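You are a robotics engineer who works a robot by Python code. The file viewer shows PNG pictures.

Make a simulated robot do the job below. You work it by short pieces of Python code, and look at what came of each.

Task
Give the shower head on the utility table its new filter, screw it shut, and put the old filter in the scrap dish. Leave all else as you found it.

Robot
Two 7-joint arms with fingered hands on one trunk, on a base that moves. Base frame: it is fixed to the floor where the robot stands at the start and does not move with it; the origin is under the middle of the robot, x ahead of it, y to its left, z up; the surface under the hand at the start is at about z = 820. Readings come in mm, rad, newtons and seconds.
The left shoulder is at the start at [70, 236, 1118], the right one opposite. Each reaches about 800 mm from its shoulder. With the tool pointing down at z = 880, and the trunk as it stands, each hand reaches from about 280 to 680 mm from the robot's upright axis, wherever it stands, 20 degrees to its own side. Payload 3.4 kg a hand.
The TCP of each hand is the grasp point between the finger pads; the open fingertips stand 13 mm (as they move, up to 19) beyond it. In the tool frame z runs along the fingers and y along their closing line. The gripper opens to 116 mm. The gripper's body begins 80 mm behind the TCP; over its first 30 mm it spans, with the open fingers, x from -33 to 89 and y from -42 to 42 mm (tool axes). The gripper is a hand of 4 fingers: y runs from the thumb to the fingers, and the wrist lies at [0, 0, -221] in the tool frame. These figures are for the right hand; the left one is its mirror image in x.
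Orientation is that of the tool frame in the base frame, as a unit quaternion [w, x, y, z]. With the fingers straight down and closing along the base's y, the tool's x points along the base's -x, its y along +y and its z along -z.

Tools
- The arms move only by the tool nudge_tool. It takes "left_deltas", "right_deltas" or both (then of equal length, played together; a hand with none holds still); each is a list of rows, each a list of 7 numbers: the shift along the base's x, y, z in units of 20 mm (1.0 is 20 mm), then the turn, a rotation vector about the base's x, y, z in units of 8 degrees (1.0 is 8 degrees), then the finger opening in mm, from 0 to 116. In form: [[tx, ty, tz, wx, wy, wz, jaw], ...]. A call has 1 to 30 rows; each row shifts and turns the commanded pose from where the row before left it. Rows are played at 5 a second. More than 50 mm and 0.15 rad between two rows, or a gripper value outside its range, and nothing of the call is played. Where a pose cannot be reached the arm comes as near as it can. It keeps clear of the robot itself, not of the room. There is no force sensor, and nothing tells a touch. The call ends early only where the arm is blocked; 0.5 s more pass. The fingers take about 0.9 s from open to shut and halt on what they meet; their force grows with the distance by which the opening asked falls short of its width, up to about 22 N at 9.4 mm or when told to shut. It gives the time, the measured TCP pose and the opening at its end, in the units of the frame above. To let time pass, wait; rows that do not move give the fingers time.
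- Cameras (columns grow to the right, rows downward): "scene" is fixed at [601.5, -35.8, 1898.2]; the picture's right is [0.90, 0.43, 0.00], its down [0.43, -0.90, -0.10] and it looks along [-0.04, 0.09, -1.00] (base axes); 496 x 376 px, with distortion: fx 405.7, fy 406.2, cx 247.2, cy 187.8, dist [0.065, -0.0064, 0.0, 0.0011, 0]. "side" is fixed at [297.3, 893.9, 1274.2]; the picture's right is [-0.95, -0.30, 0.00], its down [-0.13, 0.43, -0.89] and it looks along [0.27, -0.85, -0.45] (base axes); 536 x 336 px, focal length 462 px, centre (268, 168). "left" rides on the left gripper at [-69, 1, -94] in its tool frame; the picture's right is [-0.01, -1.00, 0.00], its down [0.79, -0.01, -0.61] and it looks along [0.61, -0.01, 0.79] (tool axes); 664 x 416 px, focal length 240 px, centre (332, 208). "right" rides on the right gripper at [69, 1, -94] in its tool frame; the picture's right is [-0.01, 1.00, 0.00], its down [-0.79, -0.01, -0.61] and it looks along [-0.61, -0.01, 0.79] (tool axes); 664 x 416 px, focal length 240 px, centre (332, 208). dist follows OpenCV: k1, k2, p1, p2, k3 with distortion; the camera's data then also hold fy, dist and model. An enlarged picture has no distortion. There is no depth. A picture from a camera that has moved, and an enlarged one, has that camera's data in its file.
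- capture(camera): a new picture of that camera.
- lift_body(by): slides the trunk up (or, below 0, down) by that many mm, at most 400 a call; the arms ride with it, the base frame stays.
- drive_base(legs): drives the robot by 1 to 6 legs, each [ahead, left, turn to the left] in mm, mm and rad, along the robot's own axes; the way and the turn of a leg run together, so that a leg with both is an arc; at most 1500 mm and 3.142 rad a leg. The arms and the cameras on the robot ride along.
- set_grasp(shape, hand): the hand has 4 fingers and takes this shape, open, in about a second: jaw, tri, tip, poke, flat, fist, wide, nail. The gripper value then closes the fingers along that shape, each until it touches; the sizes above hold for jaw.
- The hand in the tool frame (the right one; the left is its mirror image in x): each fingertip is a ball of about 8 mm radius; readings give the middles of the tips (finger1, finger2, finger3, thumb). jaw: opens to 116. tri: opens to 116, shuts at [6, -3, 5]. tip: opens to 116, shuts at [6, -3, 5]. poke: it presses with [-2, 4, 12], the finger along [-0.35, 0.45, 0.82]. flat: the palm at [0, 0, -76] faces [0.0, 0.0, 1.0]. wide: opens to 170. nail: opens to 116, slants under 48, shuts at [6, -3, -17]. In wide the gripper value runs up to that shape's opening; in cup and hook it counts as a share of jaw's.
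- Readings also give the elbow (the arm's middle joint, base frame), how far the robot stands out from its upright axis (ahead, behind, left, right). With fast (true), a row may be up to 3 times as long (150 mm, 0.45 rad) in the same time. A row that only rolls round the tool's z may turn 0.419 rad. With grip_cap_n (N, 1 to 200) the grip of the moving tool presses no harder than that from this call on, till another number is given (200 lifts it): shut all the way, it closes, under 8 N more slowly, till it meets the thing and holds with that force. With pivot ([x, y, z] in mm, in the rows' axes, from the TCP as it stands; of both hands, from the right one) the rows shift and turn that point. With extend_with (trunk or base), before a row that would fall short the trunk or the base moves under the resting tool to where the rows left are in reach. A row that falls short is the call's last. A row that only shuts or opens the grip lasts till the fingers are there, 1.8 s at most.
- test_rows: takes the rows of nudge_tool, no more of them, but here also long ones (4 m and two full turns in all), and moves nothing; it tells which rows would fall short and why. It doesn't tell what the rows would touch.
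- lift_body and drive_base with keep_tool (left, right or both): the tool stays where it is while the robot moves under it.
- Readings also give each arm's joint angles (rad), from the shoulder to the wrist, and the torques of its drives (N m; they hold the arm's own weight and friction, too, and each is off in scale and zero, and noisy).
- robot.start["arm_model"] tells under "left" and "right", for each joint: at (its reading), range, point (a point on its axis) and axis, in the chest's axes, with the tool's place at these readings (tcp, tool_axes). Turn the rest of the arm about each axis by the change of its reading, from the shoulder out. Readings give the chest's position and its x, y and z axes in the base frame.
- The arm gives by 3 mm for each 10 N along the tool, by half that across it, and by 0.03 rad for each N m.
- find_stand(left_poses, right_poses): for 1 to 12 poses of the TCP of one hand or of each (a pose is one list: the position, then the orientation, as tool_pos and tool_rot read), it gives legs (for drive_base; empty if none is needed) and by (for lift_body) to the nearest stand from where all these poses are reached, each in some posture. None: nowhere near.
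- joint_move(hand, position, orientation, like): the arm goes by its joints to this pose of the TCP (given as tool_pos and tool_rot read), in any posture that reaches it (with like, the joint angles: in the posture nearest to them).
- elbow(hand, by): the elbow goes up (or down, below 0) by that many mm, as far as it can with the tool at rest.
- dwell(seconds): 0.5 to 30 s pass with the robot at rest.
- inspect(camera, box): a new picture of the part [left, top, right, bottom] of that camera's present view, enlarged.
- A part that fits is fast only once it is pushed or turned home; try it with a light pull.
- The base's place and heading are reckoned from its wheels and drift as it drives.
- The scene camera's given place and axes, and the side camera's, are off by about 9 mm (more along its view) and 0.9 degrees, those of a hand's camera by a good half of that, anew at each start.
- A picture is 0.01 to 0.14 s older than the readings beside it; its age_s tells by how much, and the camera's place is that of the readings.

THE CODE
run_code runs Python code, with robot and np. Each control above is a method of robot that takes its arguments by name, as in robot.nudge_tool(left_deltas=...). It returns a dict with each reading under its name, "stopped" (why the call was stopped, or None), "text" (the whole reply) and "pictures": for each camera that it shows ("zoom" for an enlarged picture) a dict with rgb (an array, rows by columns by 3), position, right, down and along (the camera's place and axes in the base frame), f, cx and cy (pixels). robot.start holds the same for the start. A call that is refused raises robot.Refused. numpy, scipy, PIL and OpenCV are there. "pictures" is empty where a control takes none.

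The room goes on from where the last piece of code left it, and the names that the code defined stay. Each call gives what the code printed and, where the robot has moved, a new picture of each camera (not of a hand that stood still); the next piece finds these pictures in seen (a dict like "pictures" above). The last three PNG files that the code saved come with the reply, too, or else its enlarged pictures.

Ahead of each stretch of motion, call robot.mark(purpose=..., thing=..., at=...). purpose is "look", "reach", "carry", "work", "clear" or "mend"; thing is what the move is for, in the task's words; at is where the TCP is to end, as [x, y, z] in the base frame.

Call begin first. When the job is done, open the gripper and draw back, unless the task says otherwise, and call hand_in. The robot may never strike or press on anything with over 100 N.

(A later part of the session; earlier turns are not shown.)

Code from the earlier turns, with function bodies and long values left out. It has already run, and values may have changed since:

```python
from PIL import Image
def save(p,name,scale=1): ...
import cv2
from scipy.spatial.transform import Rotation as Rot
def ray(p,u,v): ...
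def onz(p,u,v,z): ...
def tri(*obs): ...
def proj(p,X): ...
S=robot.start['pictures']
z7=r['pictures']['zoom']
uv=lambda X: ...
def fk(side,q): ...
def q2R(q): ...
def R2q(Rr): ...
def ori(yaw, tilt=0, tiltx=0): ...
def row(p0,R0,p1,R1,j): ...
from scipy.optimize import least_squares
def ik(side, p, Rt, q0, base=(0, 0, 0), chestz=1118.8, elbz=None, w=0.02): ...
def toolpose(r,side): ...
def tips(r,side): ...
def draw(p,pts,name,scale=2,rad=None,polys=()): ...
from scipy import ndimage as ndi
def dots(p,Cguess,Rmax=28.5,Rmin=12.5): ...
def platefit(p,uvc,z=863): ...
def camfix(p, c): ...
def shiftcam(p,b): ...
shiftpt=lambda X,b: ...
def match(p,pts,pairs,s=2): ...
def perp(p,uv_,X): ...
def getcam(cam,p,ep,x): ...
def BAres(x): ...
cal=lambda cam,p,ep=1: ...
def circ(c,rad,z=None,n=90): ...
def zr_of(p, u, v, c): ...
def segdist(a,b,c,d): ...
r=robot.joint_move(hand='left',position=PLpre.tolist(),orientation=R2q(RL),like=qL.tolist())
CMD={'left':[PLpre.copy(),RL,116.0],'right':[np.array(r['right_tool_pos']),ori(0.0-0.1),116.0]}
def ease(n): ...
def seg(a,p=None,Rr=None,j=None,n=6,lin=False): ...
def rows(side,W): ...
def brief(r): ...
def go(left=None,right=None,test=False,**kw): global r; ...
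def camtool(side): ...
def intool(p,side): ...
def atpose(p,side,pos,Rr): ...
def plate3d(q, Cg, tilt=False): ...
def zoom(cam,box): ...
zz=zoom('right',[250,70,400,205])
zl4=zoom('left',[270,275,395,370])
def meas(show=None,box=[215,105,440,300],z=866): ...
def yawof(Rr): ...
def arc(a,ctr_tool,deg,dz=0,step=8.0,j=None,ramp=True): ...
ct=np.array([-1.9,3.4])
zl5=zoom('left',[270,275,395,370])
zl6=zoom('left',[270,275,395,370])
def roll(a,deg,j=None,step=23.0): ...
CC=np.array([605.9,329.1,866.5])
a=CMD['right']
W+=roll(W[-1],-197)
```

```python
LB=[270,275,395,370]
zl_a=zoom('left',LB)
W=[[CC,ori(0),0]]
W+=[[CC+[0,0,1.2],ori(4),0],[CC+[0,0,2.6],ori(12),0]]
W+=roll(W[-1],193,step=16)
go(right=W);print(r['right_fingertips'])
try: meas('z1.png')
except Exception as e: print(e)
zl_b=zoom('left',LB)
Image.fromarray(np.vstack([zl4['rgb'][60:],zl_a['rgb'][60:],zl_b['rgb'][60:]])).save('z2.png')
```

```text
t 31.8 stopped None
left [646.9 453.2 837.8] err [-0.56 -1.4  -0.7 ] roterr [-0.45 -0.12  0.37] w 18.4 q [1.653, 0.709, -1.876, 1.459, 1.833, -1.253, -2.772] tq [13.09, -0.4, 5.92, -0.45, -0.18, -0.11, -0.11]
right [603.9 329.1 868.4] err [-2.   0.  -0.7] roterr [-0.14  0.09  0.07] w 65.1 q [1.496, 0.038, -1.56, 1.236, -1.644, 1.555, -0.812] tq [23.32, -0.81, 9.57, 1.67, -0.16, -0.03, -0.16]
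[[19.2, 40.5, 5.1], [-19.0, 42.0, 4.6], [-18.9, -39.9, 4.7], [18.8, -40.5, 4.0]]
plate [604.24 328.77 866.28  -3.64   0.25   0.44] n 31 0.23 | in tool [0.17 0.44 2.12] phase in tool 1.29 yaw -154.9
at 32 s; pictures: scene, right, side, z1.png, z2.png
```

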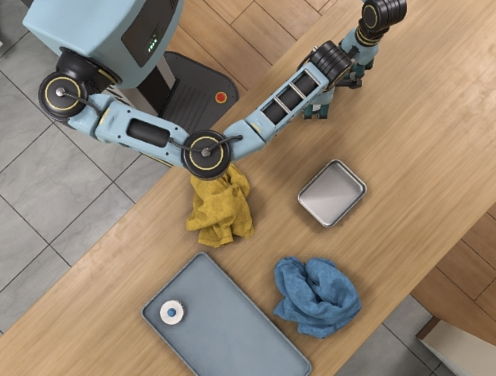

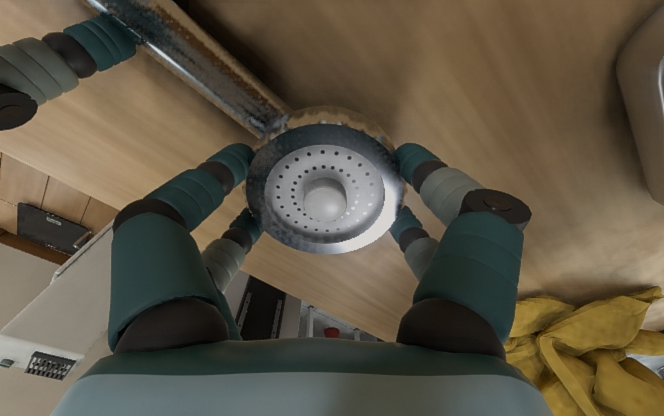

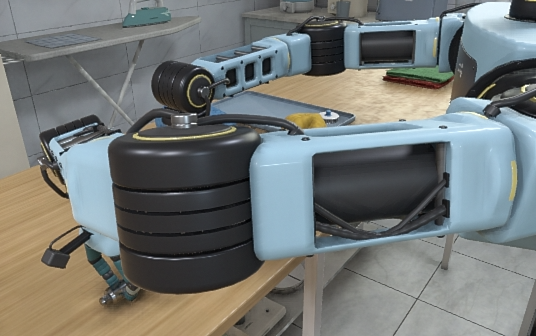

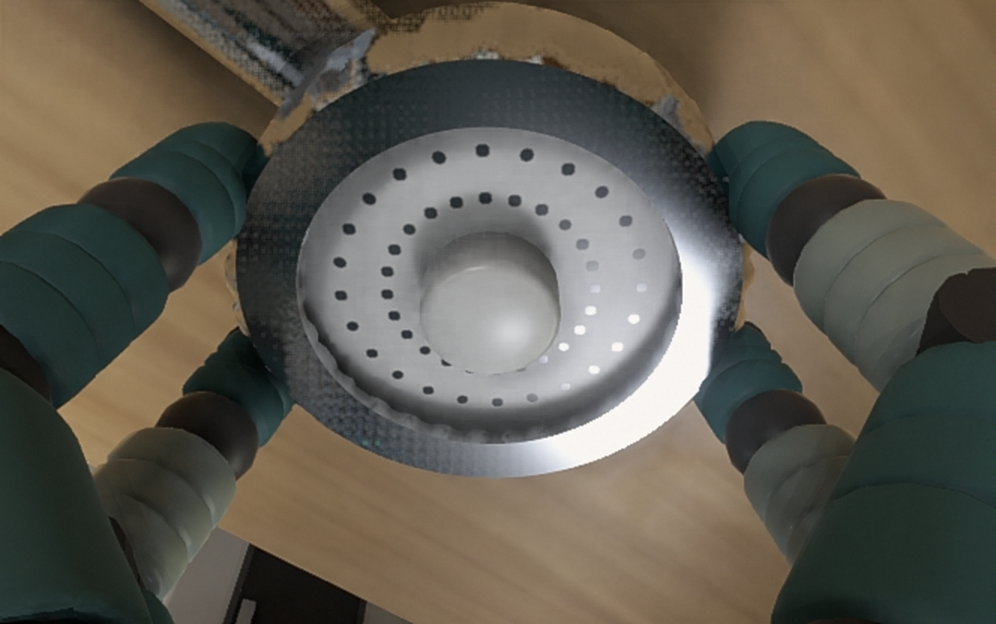

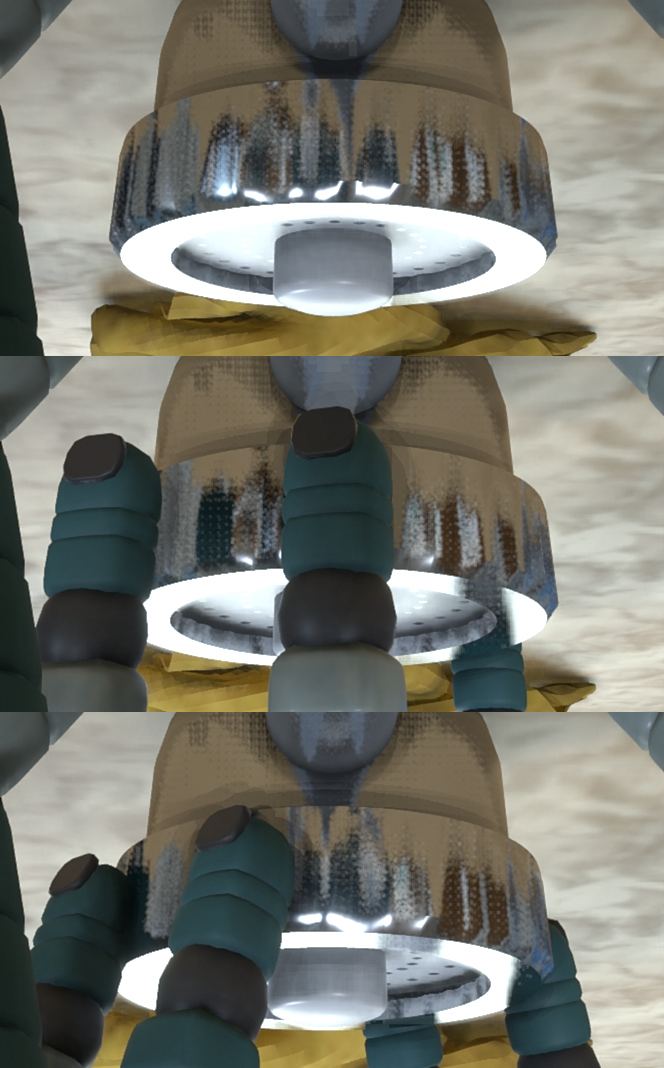

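```python
a=CMD['right']
go(right=seg(a,a[0]+[0,0,2.5],n=2,lin=True))
try: meas()
except Exception as e: print(e)
zl_c=zoom('left',LB)
Image.fromarray(np.vstack([zl_b['rgb'],zl_c['rgb']])).save('z2.png')
```

```text
t 32.4 stopped None
left [647.1 452.7 838.4] err [-0.36 -1.9  -0.1 ] roterr [-0.44  0.02  0.1 ] w 18.4 q [1.653, 0.709, -1.874, 1.459, 1.834, -1.255, -2.775] tq [12.49, 1.1, 5.25, -1.3, -0.62, -0.24, -0.05]
right [604.5 328.6 869.1] err [-1.4 -0.5 -2.5] roterr [-0.27  0.17 -0.04] w 65.2 q [1.499, 0.038, -1.559, 1.236, -1.642, 1.559, -0.81] tq [23.7, 0.68, 9.59, 1.91, -0.14, 0.33, -0.13]
plate [604.86 328.33 866.95  -3.75  -0.07   0.65] n 31 0.2 | in tool [0.23 0.39 2.15] phase in tool 1.29 yaw -155.0
at 32 s; pictures: scene, side, z2.png
```

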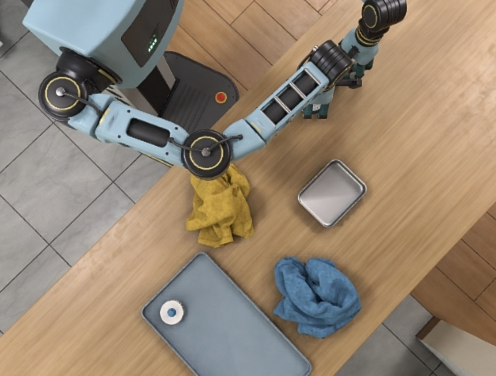

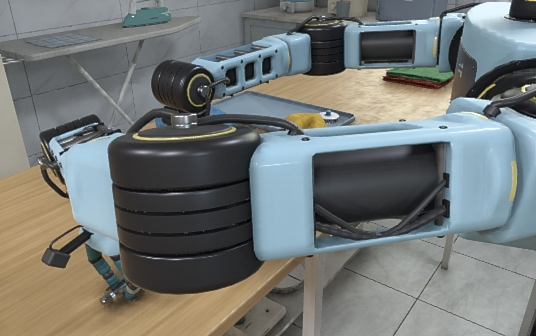

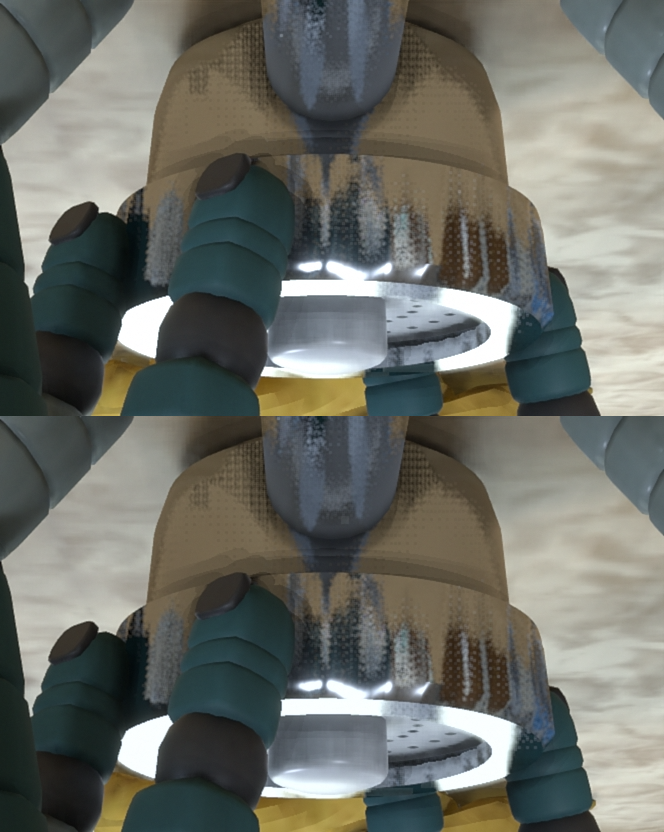

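```python
def stroke(CCz,pre=3.2,deg=205):
    a=CMD['right'];c=np.array([CC[0],CC[1],CCz])
    W=[[c,a[1],0],[c,a[1],94]]
    W+=roll(W[-1],-yawof(a[1])%360-360 if yawof(a[1])%360>1 else 0)
    go(right=W)
    x,tl0=meas()
    W=[[c,ori(0),0],[c+[0,0,pre/2],ori(4),0],[c+[0,0,pre],ori(12),0]]
    W+=roll(W[-1],deg-12,step=16)
    go(right=W)
    x,tl1=meas();print('rise',tl1[2]-tl0[2])
    return zoom('left',LB)
print(yawof(CMD['right'][1]), -yawof(CMD['right'][1])%360-360)
zl_d=stroke(867.9)
Image.fromarray(np.vstack([zl_b['rgb'],zl_d['rgb']])).save('z2.png')
```

```text
-155.0 -205.0
t 36.2 stopped None
left [647.2 453.1 837.9] err [-0.26 -1.5  -0.6 ] roterr [-0.36 -0.06  0.2 ] w 18.4 q [1.653, 0.709, -1.874, 1.459, 1.833, -1.255, -2.773] tq [12.94, -0.02, 6.02, -0.65, -0.11, -0.13, -0.05]
right [604.1 328.  867.2] err [-1.8 -1.1 -0.7] roterr [-0.23  0.11 -0.11] w 93.1 q [1.428, 0.033, -1.468, 1.236, -1.738, 1.618, 2.761] tq [20.31, -0.48, 8.38, 2.56, -0.18, -0.1, -0.08]
plate [603.91 327.59 865.09  -3.52  -0.12  -0.19] n 45 0.21 | in tool [ 0.19 -0.4   2.12] phase in tool 11.59 yaw -0.1
t 41.5 stopped None
left [647.6 454.3 838. ] err [ 0.14 -0.3  -0.5 ] roterr [-0.43  0.03  0.19] w 18.4 q [1.653, 0.71, -1.874, 1.459, 1.834, -1.255, -2.775] tq [12.72, -0.72, 5.81, -0.26, -0.15, -0.02, -0.04]
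right [604.5 328.9 869.6] err [-1.4 -0.2 -1.5] roterr [-0.05  0.22  0.18] w 64.8 q [1.504, 0.037, -1.56, 1.232, -1.635, 1.557, -0.819] tq [23.29, -1.28, 9.58, 1.62, -0.1, -0.1, -0.25]
plate [604.9  328.98 866.22  -3.64   0.04   0.53] n 32 0.19 | in tool [0.41 0.1  3.37] phase in tool 1.17 yaw -154.8
rise 1.257629267729027
at 41 s; pictures: scene, side, z2.png
```

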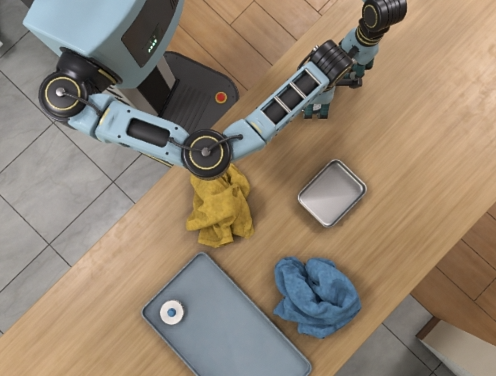

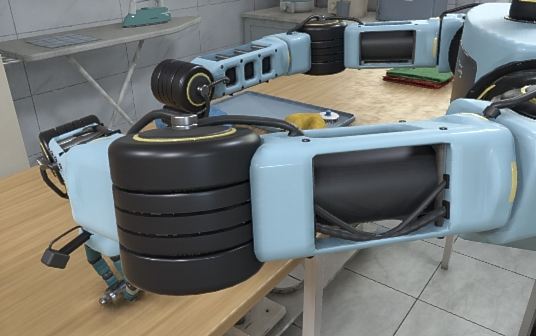

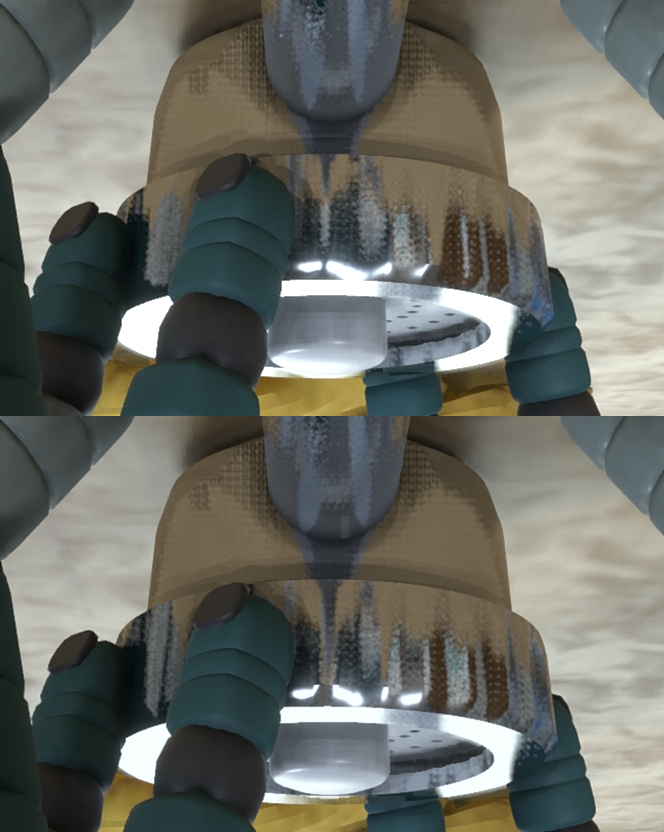

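```python
zl_e=stroke(869.2)
Image.fromarray(np.vstack([zl_d['rgb'],zl_e['rgb']])).save('z2.png')
```

```text
t 45.3 stopped None
left [647.4 454.1 837.8] err [-0.06 -0.5  -0.7 ] roterr [-0.36 -0.06  0.2 ] w 18.4 q [1.653, 0.709, -1.876, 1.459, 1.833, -1.253, -2.775] tq [12.94, -0.32, 6.15, -0.51, -0.02, -0.1, -0.04]
right [604.8 328.5 870.2] err [-1.1 -0.6  1. ] roterr [-0.11 -0.   -0.  ] w 93.8 q [1.429, 0.033, -1.464, 1.236, -1.744, 1.621, 2.761] tq [20.63, -1.54, 8.44, 2.31, -0.17, -0.09, -0.08]
plate [604.05 328.4  866.24  -3.45   0.03  -0.18] n 46 0.34 | in tool [ 0.75 -0.09  3.96] phase in tool 11.55 yaw -0.0
t 50.1 stopped None
left [647.5 454.  837.8] err [ 0.04 -0.6  -0.7 ] roterr [-0.36 -0.06  0.2 ] w 18.4 q [1.653, 0.709, -1.874, 1.457, 1.833, -1.253, -2.773] tq [13.05, -0.08, 6.11, -0.37, -0.1, -0.13, -0.07]
right [604.  328.2 871.7] err [-1.9 -0.9 -0.7] roterr [-0.39  0.15  0.43] w 64.7 q [1.506, 0.038, -1.559, 1.236, -1.637, 1.564, -0.82] tq [20.76, -1.5, 8.71, 1.41, -0.09, -0.08, -0.22]
plate [605.13 329.1  864.92  -3.13   0.09   0.36] n 30 0.42 | in tool [ 1.45 -0.36  6.77] phase in tool 1.44 yaw -154.6
rise 2.8126099595144627
at 50 s; pictures: scene, side, z2.png
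```

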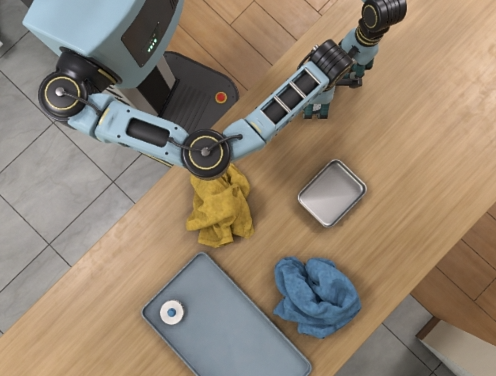

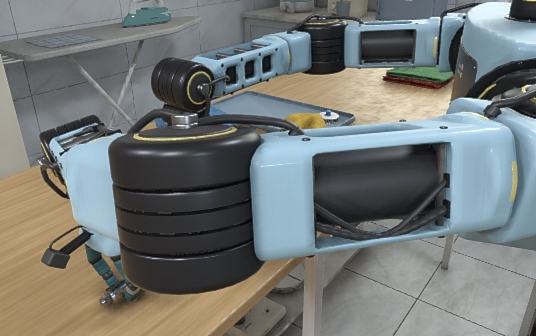

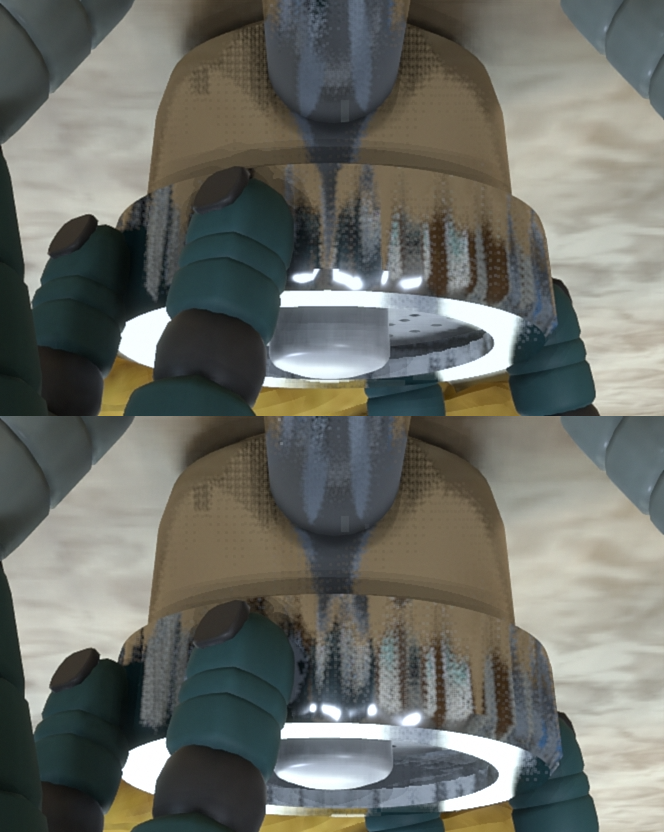

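```python
def edgepts(p,P,Nrm,span=2.0,n=21,sign=0):
    # for model points P with 3D outward normals Nrm, find the strongest edge along the normal; returns pixel pts, strength
    g=cv2.GaussianBlur(p['rgb'].astype(np.float32),(0,0),1.0);ts=np.linspace(-span,span,n*2+1);out=[];S_=[]
    for X,N in zip(P,Nrm):
        uvs=proj(p,X+np.outer(ts,N))
        if uvs.min()<2 or uvs[:,0].max()>g.shape[1]-2 or uvs[:,1].max()>g.shape[0]-2: continue
        v=np.stack([ndi.map_coordinates(g[...,c],[uvs[:,1]-.5,uvs[:,0]-.5],order=1) for c in range(3)],1)
        d=np.gradient(v,axis=0);m=np.linalg.norm(d,axis=1) if sign==0 else sign*d.sum(1)
        i=np.argmax(m[1:-1])+1;den=m[i-1]-2*m[i]+m[i+1];o=0.5*(m[i-1]-m[i+1])/den if den<0 else 0
        o=np.clip(o,-1,1);out.append(uvs[i]+o*(uvs[i+1]-uvs[i-1])/2);S_.append(m[i])
    return np.array(out),np.array(S_)
def circfit(p,c,rads,fix='r',spans=(2.5,1.2,0.6),arcs=None,tilt=False,zs=None):
    # concentric circles in the z-plane of p's frame. fix='r': radii known; fix='z': height known
    c=np.array(c,float);rads=np.array(rads,float);tl=np.zeros(2);zs=np.zeros(len(rads)) if zs is None else np.array(zs,float)
    for sp in spans:
        obs=[];Rt=Rot.from_rotvec([tl[0],tl[1],0])
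        for k,rd in enumerate(rads):
            a=np.radians(np.arange(0,360,3.) if arcs is None or arcs[k] is None else np.arange(arcs[k][0],arcs[k][1],2.));N=Rt.apply(np.c_[np.cos(a),np.sin(a),0*a])
            e,s_=edgepts(p,c+rd*N+Rt.apply([0,0,zs[k]]),N,sp);e=e[s_>np.percentile(s_,25)]
            obs.append(np.array([ray(p,*w)[1] for w in e]))
        def unpack(x):
            t=x[-2:] if tilt else np.zeros(2)
            return (x[:3],rads,t) if fix=='r' else (np.r_[x[:2],c[2]],x[2:2+len(rads)],t)
        def res(x):
            cc,rd,t=unpack(x);Rt=Rot.from_rotvec([t[0],t[1],0]);nz=Rt.apply([0,0,1]);o=p['position'];out=[]
            for k,D_ in enumerate(obs):
                ck=cc+nz*zs[k];X=o+D_*(((ck-o)@nz)/(D_@nz))[:,None];out+=list(np.linalg.norm(X-ck,axis=1)-rd[k])
            return np.array(out)
        x0=np.r_[c if fix=='r' else np.r_[c[:2],rads],tl if tilt else []]
        s=least_squares(res,x0,loss='cauchy',f_scale=0.12);c,rads,tl=unpack(s.x)
    e=res(s.x)
    return c,rads,np.degrees(tl),round(float(np.median(np.abs(e))),3)
# ring radii from the earlier top view (ring top 3 mm above the plate)
q=cal('right',zz);o=circfit(q,[605.35,327.53,869.4],[38.8,29.6],fix='z');print(o)
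RING=o[1]
RB=[215,105,440,300]
zr_free=zoom('right',RB);qt=intool(zr_free,'right')
o=circfit(qt,[0.5,0,-3],RING);print('ring in tool',o);print(circfit(qt,o[0],RING,tilt=True))
draw(qt,[],'z1.png',2,polys=[circ(o[0],RING[0]),circ(o[0],RING[1])])
FREE=[CMD['right'][0].copy(),CMD['right'][1],toolpose(r,'right')[0],o[0]]
scs=cal('scene',S['scene'])
for w in [(525,397),(575,400),(620,440),(625,480),(635,580),(480,425),(468,565)]: print(onz(scs,w[0]/2.5,w[1]/2.5,825))
for w in [(329,0),(222,116),(140,200)]: print('edge',onz(scs,*w,820))
q7_=cal('scene',z7)
for w in [(502,82),(775,345),(437,685),(170,415)]: print('dish',onz(q7_,w[0]/2,w[1]/2,841))
```

```text
(array([605.33, 327.55, 869.4 ]), array([38.96, 29.99]), array([0., 0.]), 0.043)
ring in tool (array([ 0.86,  0.31, -2.02]), array([38.96, 29.99]), array([0., 0.]), 0.072)
(array([ 0.95,  0.32, -2.2 ]), array([38.96, 29.99]), array([-0.02,  0.28]), 0.067)
[427.11  83.67 825.  ]
[476.1  103.31 825.  ]
[537.06  85.33 825.  ]
[559.81  49.63 825.  ]
[613.49 -39.45 825.  ]
[397.35  36.73 825.  ]
[450.66 -99.72 825.  ]
edge [529.12 609.35 820.  ]
edge [404.95 201.55 820.  ]
edge [308.38 -92.19 820.  ]
dish [722.95 218.78 841.  ]
dish [825.61 182.24 841.  ]
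dish [777.95  51.29 841.  ]
dish [676.4   89.06 841.  ]
at 50 s; pictures: z1.png
```

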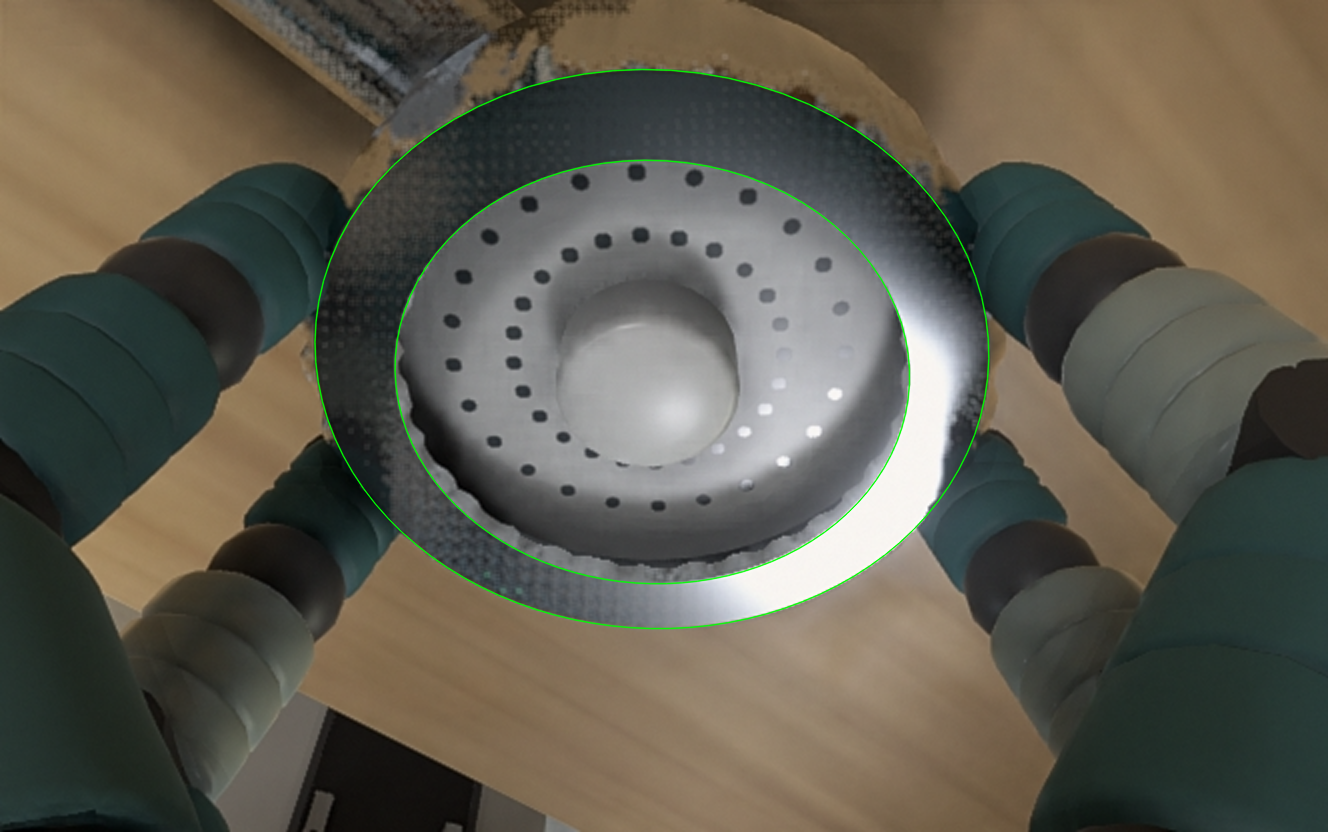

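```python
def path(a,pts,Rr=None,j=None,n=12,rad=25,sfun=None):
    # rounded polyline through pts, eased in time
    P=[np.array(a[0],float)]+[np.array(p,float) for p in pts];dense=[P[0]]
    for i in range(1,len(P)-1):
        d0=P[i-1]-P[i];d1=P[i+1]-P[i];r0=min(rad,np.linalg.norm(d0)*(0.5 if i>1 else 0.6));r1=min(rad,np.linalg.norm(d1)*(0.5 if i<len(P)-2 else 0.6))
        A=P[i]+d0/np.linalg.norm(d0)*r0;Bq=P[i]+d1/np.linalg.norm(d1)*r1
        dense+=[(1-t)**2*A+2*t*(1-t)*P[i]+t*t*Bq for t in np.linspace(0,1,12)]
    dense.append(P[-1]);dense=np.array(dense);L=np.r_[0,np.cumsum(np.linalg.norm(np.diff(dense,axis=0),axis=1))];L/=L[-1]
    Rr=a[1] if Rr is None else Rr;j=a[2] if j is None else j;rv=(Rr*a[1].inv()).as_rotvec()
    t=np.arange(1,n+1)/n;ss=0.2*t+0.8*(3*t*t-2*t**3)
    return [[np.array([np.interp(s,L,dense[:,k]) for k in range(3)]),Rot.from_rotvec(rv*s)*a[1],a[2]+(j-a[2])*s] for s in ss]
YAW=205
PRING=np.array([498,212,836.5])
a=CMD['right']
W=seg(a,a[0]+[0,0,12],n=3,lin=True)
W+=path(W[-1],[[a[0][0],a[0][1],912],[PRING[0],PRING[1],905],PRING+[0,0,10]],n=12,rad=22)
go(right=W,test=True)
robot.mark(purpose='carry',thing='shower head face ring',at=PRING.tolist())
go(right=W)
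zr_c=zoom('right',RB);qt=intool(zr_c,'right');o=circfit(qt,FREE[3],RING,tilt=True);print(o)
save(zoom('left',LB),'z1.png',1.5)
save(zoom('scene',[285,75,345,125]),'z2.png',2)
```

```text
every row is in reach
right fingertips at the last pose, as now bent (base frame): [[532.0, 182.0, 842.0], [497.0, 166.0, 842.0], [463.0, 239.0, 842.0], [497.0, 255.0, 843.0]]
t 54.6 stopped None
left [647.6 453.9 837.9] err [ 0.14 -0.7  -0.6 ] roterr [-0.36 -0.06  0.2 ] w 18.4 q [1.651, 0.707, -1.874, 1.456, 1.834, -1.255, -2.775] tq [13.1, -0.37, 6.23, -0.28, 0.02, -0.05, -0.07]
right [499.1 210.3 847.5] err [ 1.1 -1.7  1. ] roterr [-0.39  0.15  0.29] w 64.5 q [1.436, 0.572, -1.595, 2.026, -1.716, 1.539, -0.559] tq [16.91, -0.65, 8.8, 1.96, -0.23, -0.11, -0.11]
(array([ 0.95,  0.42, -2.03]), array([38.96, 29.99]), array([0.04, 0.04]), 0.063)
at 55 s; pictures: scene, right, side, z1.png, z2.png
```

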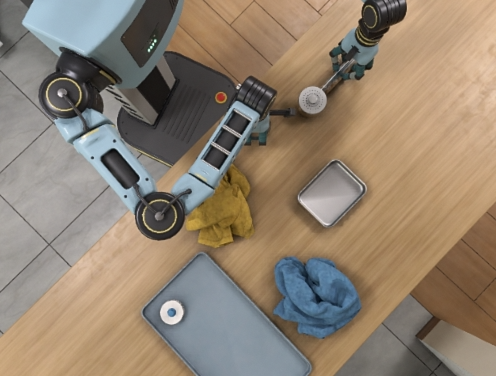

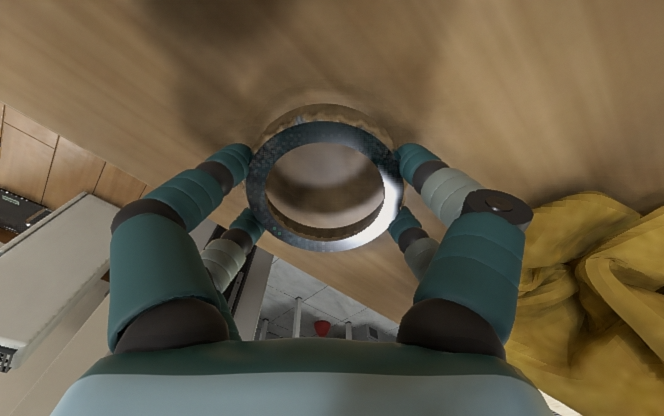

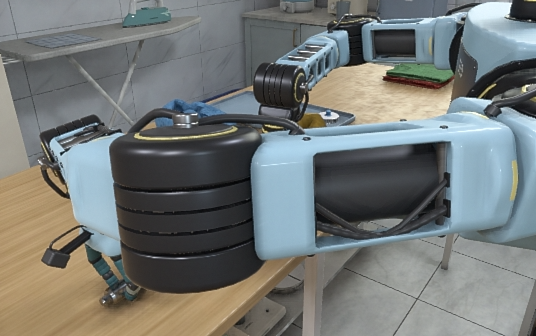

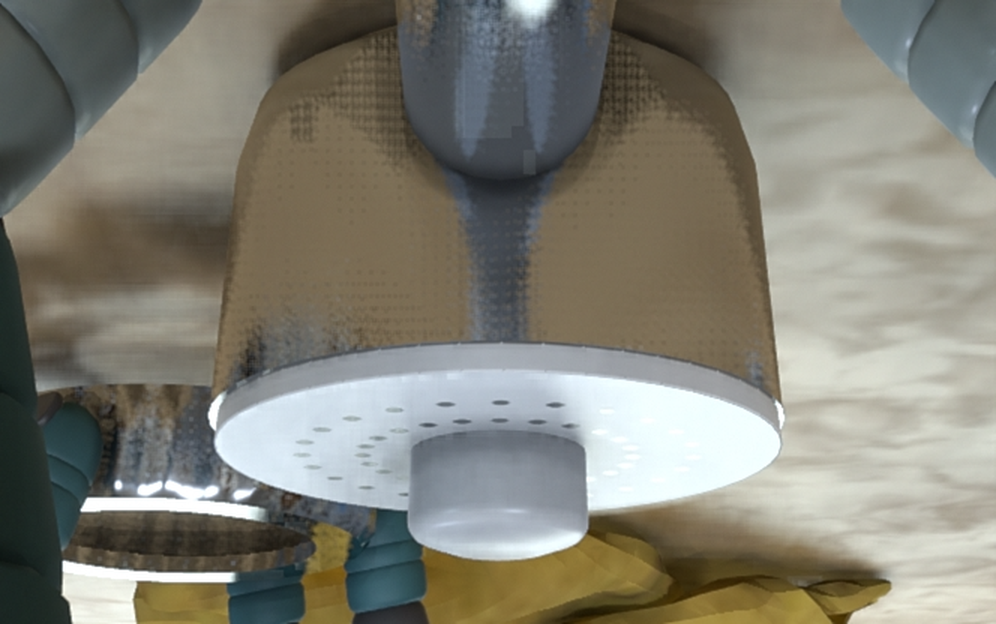

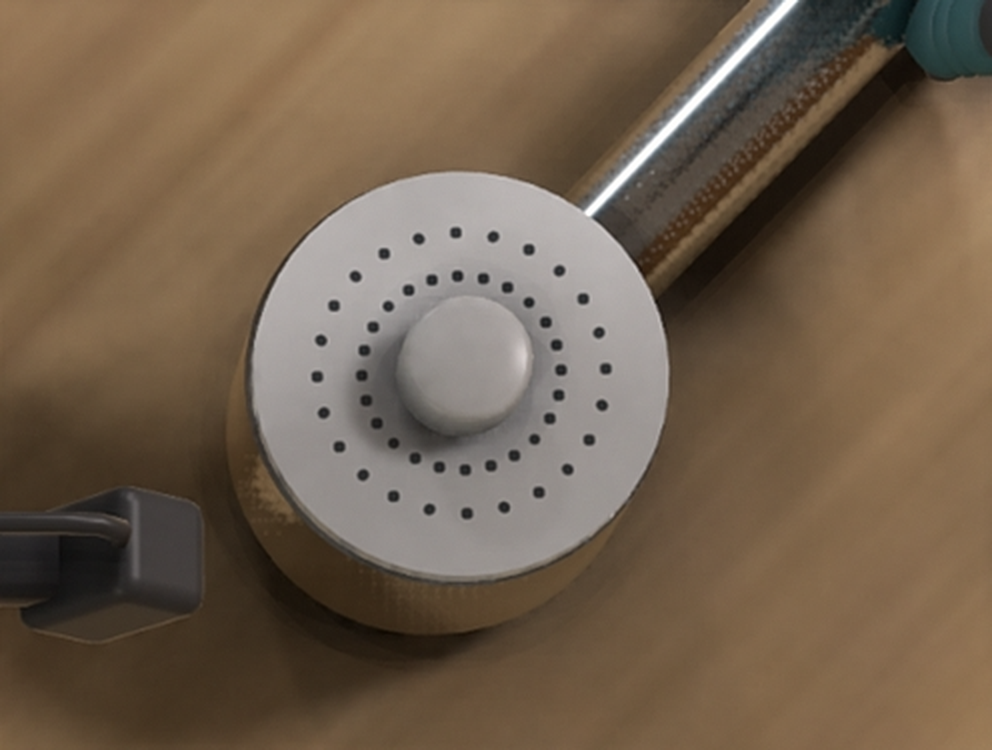

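```python
zl_plate=zoom('left',LB); zs_plate=zoom('scene',[285,75,345,125])
ql=cal('left',zl_plate)
a=CMD['right'];PRING=np.array([498,212,835.2])
go(right=seg(a,PRING,n=4))
zr_c=zoom('right',RB);qt=intool(zr_c,'right');o=circfit(qt,FREE[3],RING,tilt=True);print(o)
robot.mark(purpose='clear',thing='shower head face ring',at=[530,250,915])
go(right=[[PRING,a[1],94]])
zr_c=zoom('right',RB);qt=intool(zr_c,'right');o=circfit(qt,FREE[3],RING,tilt=True);print('released',o)
RINGREL=(PRING.copy(),toolpose(r,'right'),o[0])
W=path(CMD['right'],[PRING+[0,0,55],[545,262,925]],n=7,j=110)
go(right=W)
robot.mark(purpose='reach',thing='spray plate',at=[605,328,878])
r=robot.set_grasp(shape='tri',hand='right');CMD['right'][2]=116
print(r['right_fingertips'],r['right_grip_width'])
```

```text
t 56.1 stopped None
left [647.6 453.9 837.8] err [ 0.14 -0.7  -0.7 ] roterr [-0.36 -0.06  0.2 ] w 18.4 q [1.651, 0.707, -1.874, 1.456, 1.834, -1.253, -2.775] tq [13.01, -0.58, 6.29, -0.28, 0.07, -0.05, -0.07]
right [496.  211.2 836.8] err [-2.  -0.8  1.6] roterr [-0.3   0.29  0.41] w 64.5 q [1.419, 0.572, -1.611, 2.026, -1.74, 1.522, -0.553] tq [14.91, 0.14, 8.13, 2.48, -0.08, -0.13, -0.17]
(array([ 0.99,  0.47, -2.16]), array([38.96, 29.99]), array([ 0.16, -0.08]), 0.06)
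t 57.3 stopped None
left [647.6 453.9 837.9] err [ 0.14 -0.7  -0.6 ] roterr [-0.36 -0.06  0.2 ] w 18.4 q [1.651, 0.707, -1.874, 1.456, 1.834, -1.253, -2.775] tq [12.97, -0.43, 6.31, -0.29, 0.04, -0.06, -0.08]
right [495.7 211.6 835.1] err [-2.3 -0.4 -0.1] roterr [-0.41  0.26  0.41] w 95.6 q [1.417, 0.572, -1.613, 2.028, -1.742, 1.522, -0.553] tq [16.88, -0.43, 8.83, 2.24, -0.18, -0.12, -0.13]
released (array([ 1.19,  0.58, -2.77]), array([38.96, 29.99]), array([0.31, 0.01]), 0.059)
t 59.3 stopped None
left [647.6 453.9 837.8] err [ 0.14 -0.7  -0.7 ] roterr [-0.36 -0.06  0.2 ] w 18.7 q [1.651, 0.709, -1.874, 1.457, 1.833, -1.253, -2.775] tq [12.75, -0.09, 6.22, -0.55, 0.0, -0.11, -0.09]
right [545.3 262.  924.1] err [ 0.3  0.  -0.9] roterr [-0.32  0.4   0.29] w 109.5 q [1.564, 0.349, -1.477, 1.728, -1.564, 1.669, -0.635] tq [19.45, 0.32, 9.23, 1.41, -0.2, -0.2, -0.11]
[[18.7, 65.3, 4.7], [-19.3, 65.9, 5.3], [-19.5, -66.8, 4.6], [18.7, -65.9, 4.0]] 115.2
at 60 s; pictures: scene, right, side, 084_zoom.png, 086_zoom.png, 088_zoom.png
```

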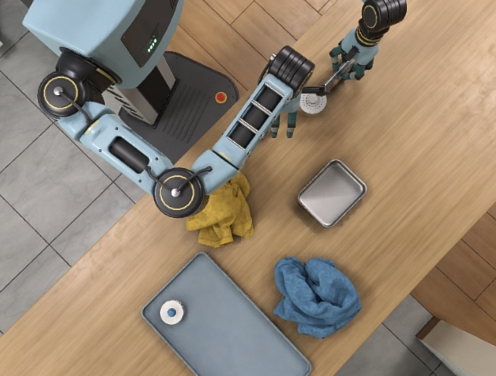

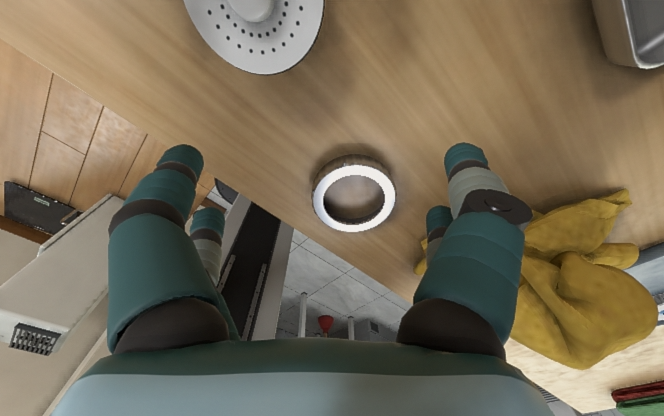

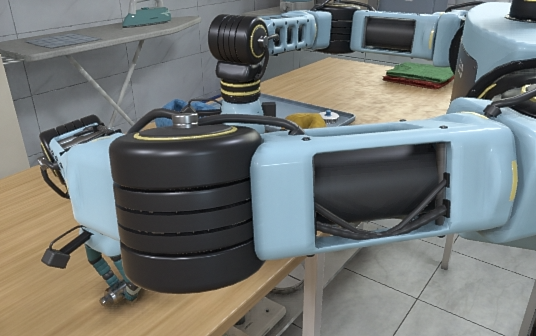

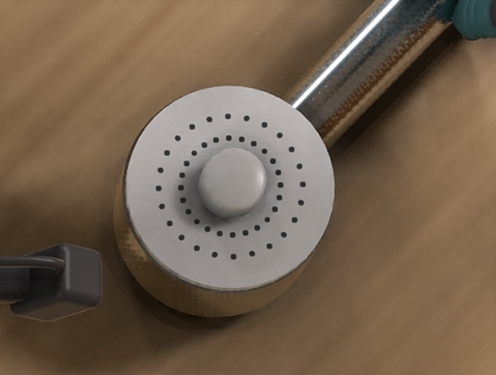

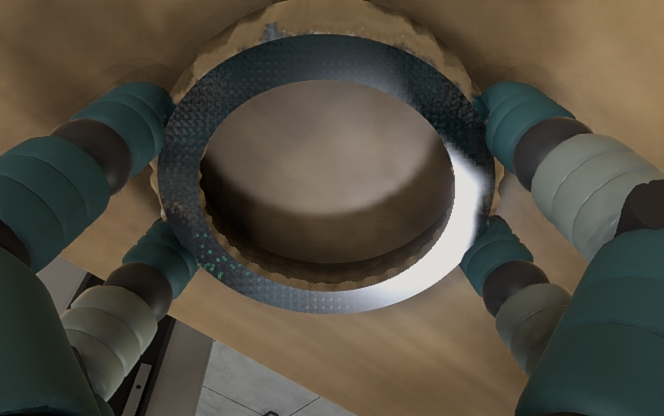

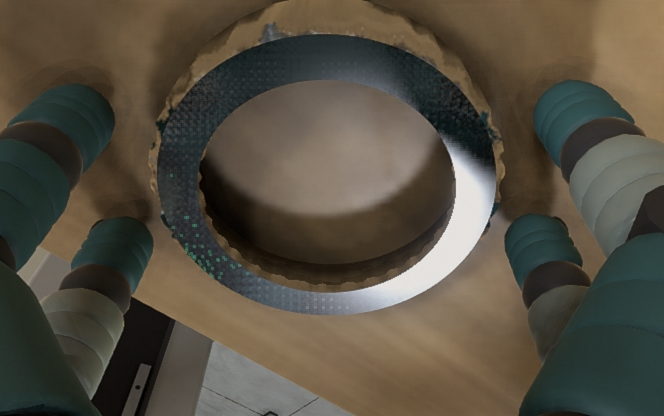

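```python
RW=ori(YAW)
HC0=np.array([605.6,329.0,0])   # head axis in commanded coordinates
def tcp_for(c,z,off,Rr=RW): p=np.array([c[0],c[1],0.])-Rr.apply([off[0],off[1],0]);p[2]=z;return p
go(right=seg(CMD['right'],tcp_for(HC0,897,[6,-3]),RW,40,n=7))
print(r['right_fingertips'])
def measp(box=[230,60,430,260],z=865.3,guess=None,show='z1.png'):
    zz=zoom('right',box);p,Rr=toolpose(r,'right');q=atpose(zz,'right',p,Rr)
    g=np.array([605,328,z]) if guess is None else np.array(guess)
    x,n,e=plate3d(q,g,True);tl=Rr.inv().apply(x[:3]-p)
    print('plate',x,'n',n,e,'| in tool',tl)
    if show: draw(q,tips(r,'right'),show,2,8,polys=[circ(x[:3],35.2),circ(x[:3],11),circ(x[:3],11,x[2]+8.5)])
    return x,tl,q
x,tl,q=measp()
```

```text
t 62.2 stopped None
left [647.5 454.1 837.7] err [ 0.04 -0.5  -0.8 ] roterr [-0.43  0.04  0.35] w 18.5 q [1.651, 0.707, -1.874, 1.457, 1.834, -1.255, -2.775] tq [13.05, 0.05, 6.2, -0.62, -0.12, -0.1, -0.1]
right [602.4 322.5 898. ] err [ 0.97 -1.25  1.  ] roterr [-0.41  0.26  0.29] w 38.0 q [1.539, 0.059, -1.52, 1.271, -1.616, 1.613, -0.805] tq [20.99, -0.37, 8.75, 1.74, -0.24, -0.18, -0.07]
[[19.0, 28.5, 5.0], [-19.0, 28.1, 5.1], [-18.9, -26.9, 5.4], [18.7, -26.8, 5.2]]
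plate [606.27 327.72 866.    -3.18   0.23   0.15] n 42 0.15 | in tool [ 5.96 -3.21 31.95]
at 62 s; pictures: scene, right, side, z1.png
```

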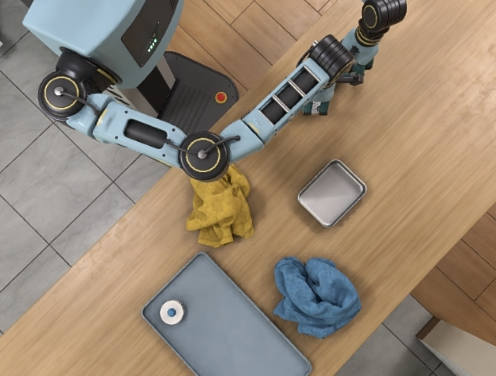

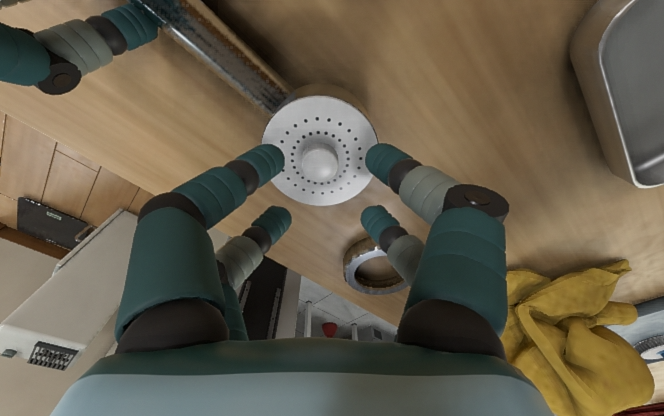

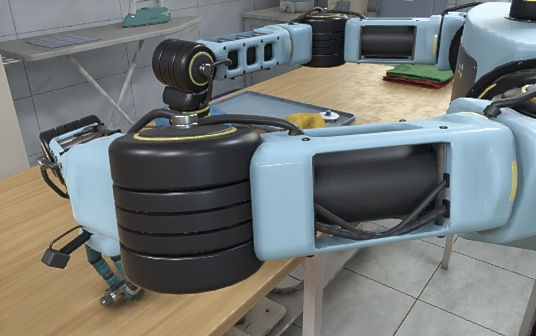

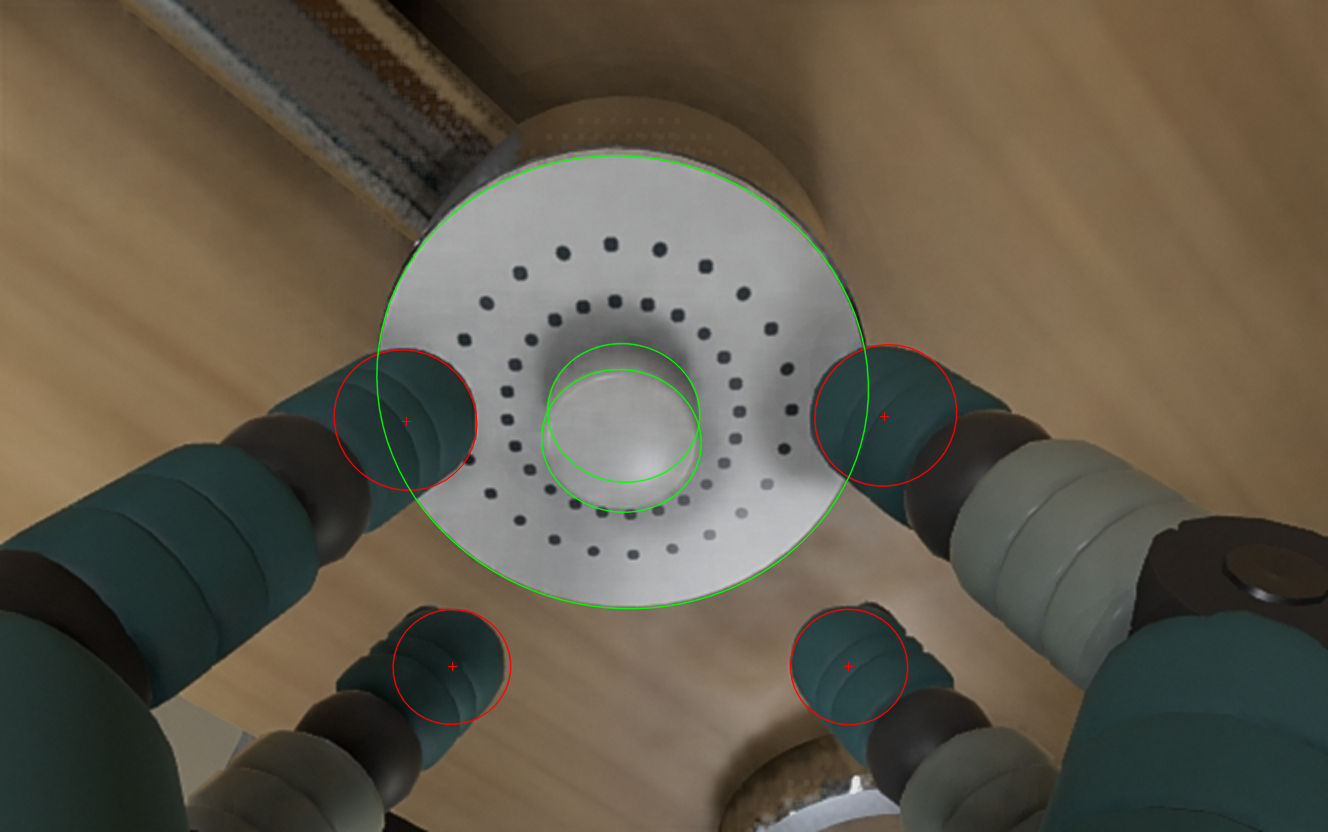

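```python
def shift_to(tl,want,n=4,j=None,via=None):
    a=CMD['right'];d=a[1].apply(np.array(tl)-np.array(want));p=a[0]+d
    if via is None: return seg(a,p,None,j,n=n)
    return path(a,[p-a[1].apply([0,0,via]),p],None,j,n=n,rad=8)
go(right=shift_to(tl,[18.85,0.5,13.5],n=6,j=36,via=9))
print(r['right_fingertips'])
x,tl,q=measp()
```

```text
t 64.5 stopped None
left [647.5 454.1 837.7] err [ 0.04 -0.5  -0.8 ] roterr [-0.43  0.04  0.35] w 18.5 q [1.651, 0.707, -1.874, 1.456, 1.834, -1.255, -2.775] tq [13.29, 0.05, 6.22, -0.48, -0.14, -0.08, -0.1]
right [588.9 321.  878.9] err [ 0.72 -0.66  0.35] roterr [-0.36  0.04  0.29] w 35.7 q [1.508, 0.094, -1.543, 1.354, -1.639, 1.581, -0.756] tq [18.56, -0.6, 8.01, 1.73, -0.15, -0.04, -0.07]
[[18.5, 25.6, 4.8], [-19.2, 25.6, 4.9], [-19.4, -25.7, 5.8], [18.9, -25.9, 5.8]]
plate [606.19 328.6  865.14  -3.21   0.29   0.16] n 40 0.23 | in tool [18.93  0.44 13.7 ]
at 65 s; pictures: scene, right, side, z1.png
```

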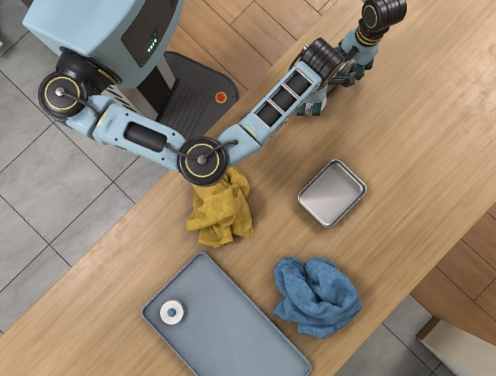

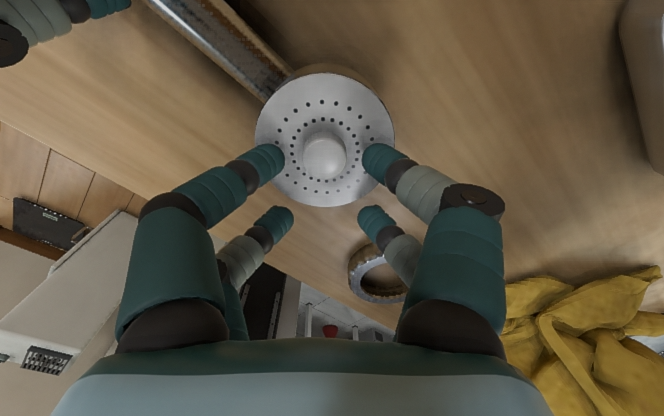

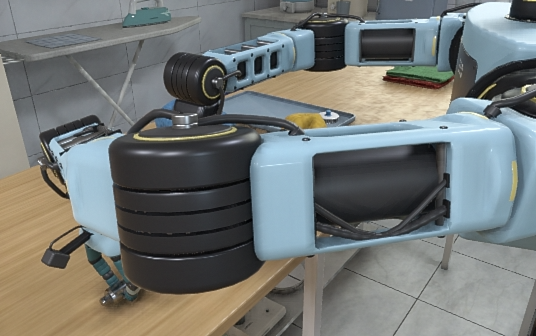

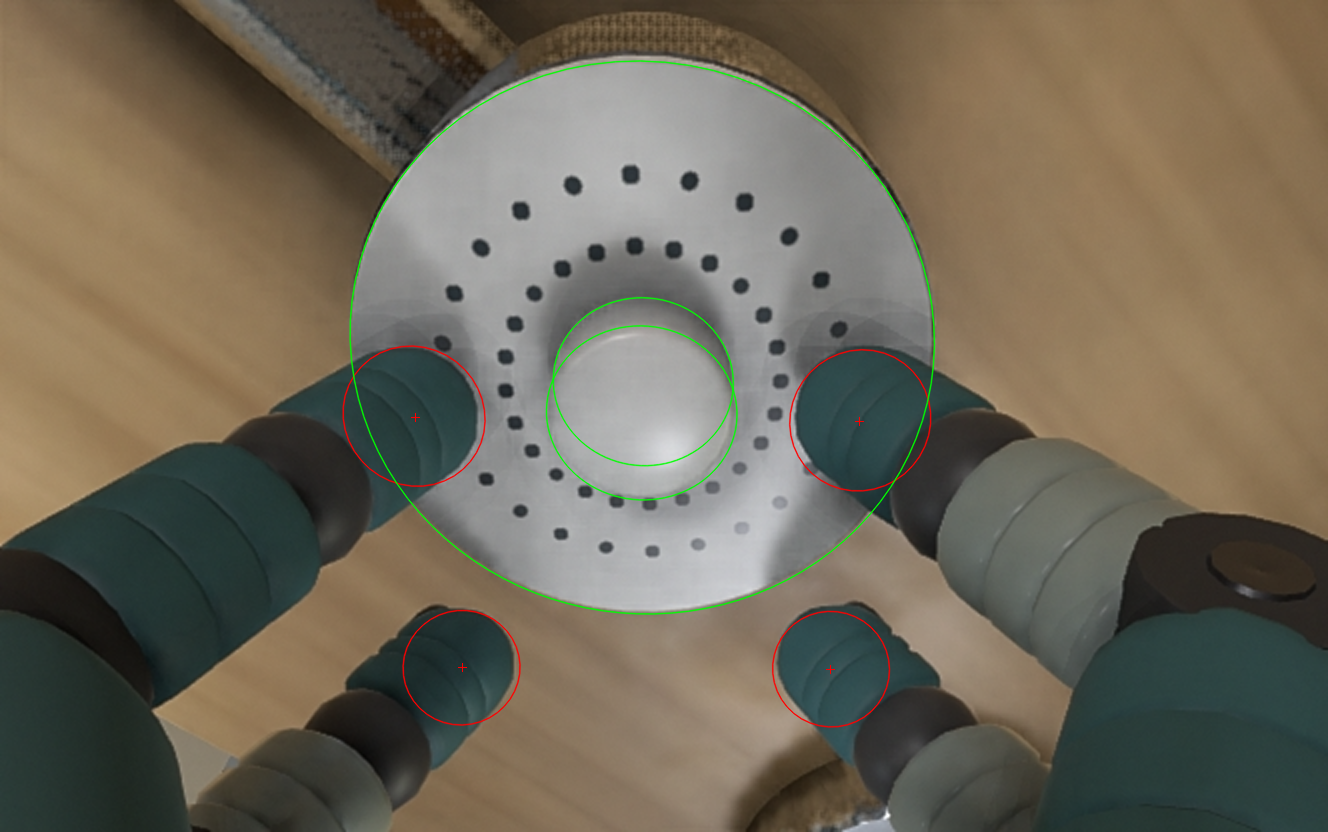

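```python
a=CMD['right']
go(right=[[a[0],a[1],0]],grip_cap_n=10)
print(r['right_fingertips'])
x,tl,q=measp()
PLATE_PICK=(a[0].copy(),toolpose(r,'right'),tl.copy(),x.copy())
save(zoom('left',LB),'z2.png',1.5)
```

```text
t 65.4 stopped None
left [647.4 454.2 837.7] err [-0.06 -0.4  -0.8 ] roterr [-0.43  0.04  0.35] w 18.5 q [1.651, 0.707, -1.874, 1.456, 1.834, -1.255, -2.775] tq [13.26, -0.21, 6.31, -0.41, -0.08, -0.09, -0.09]
right [588.6 320.8 879.1] err [ 0.42 -0.86  0.55] roterr [-0.36  0.04  0.29] w 17.4 q [1.508, 0.094, -1.543, 1.356, -1.639, 1.583, -0.756] tq [19.01, -0.27, 7.89, 1.49, -0.14, -0.11, -0.08]
[[19.7, 18.0, 4.9], [-18.9, 15.1, 4.8], [-18.9, -17.2, 4.6], [19.4, -17.5, 4.6]]
plate [606.23 328.69 865.23  -3.19   0.07   0.06] n 29 0.28 | in tool [19.36  0.33 13.8 ]
at 65 s; pictures: scene, right, side, z1.png, z2.png
```

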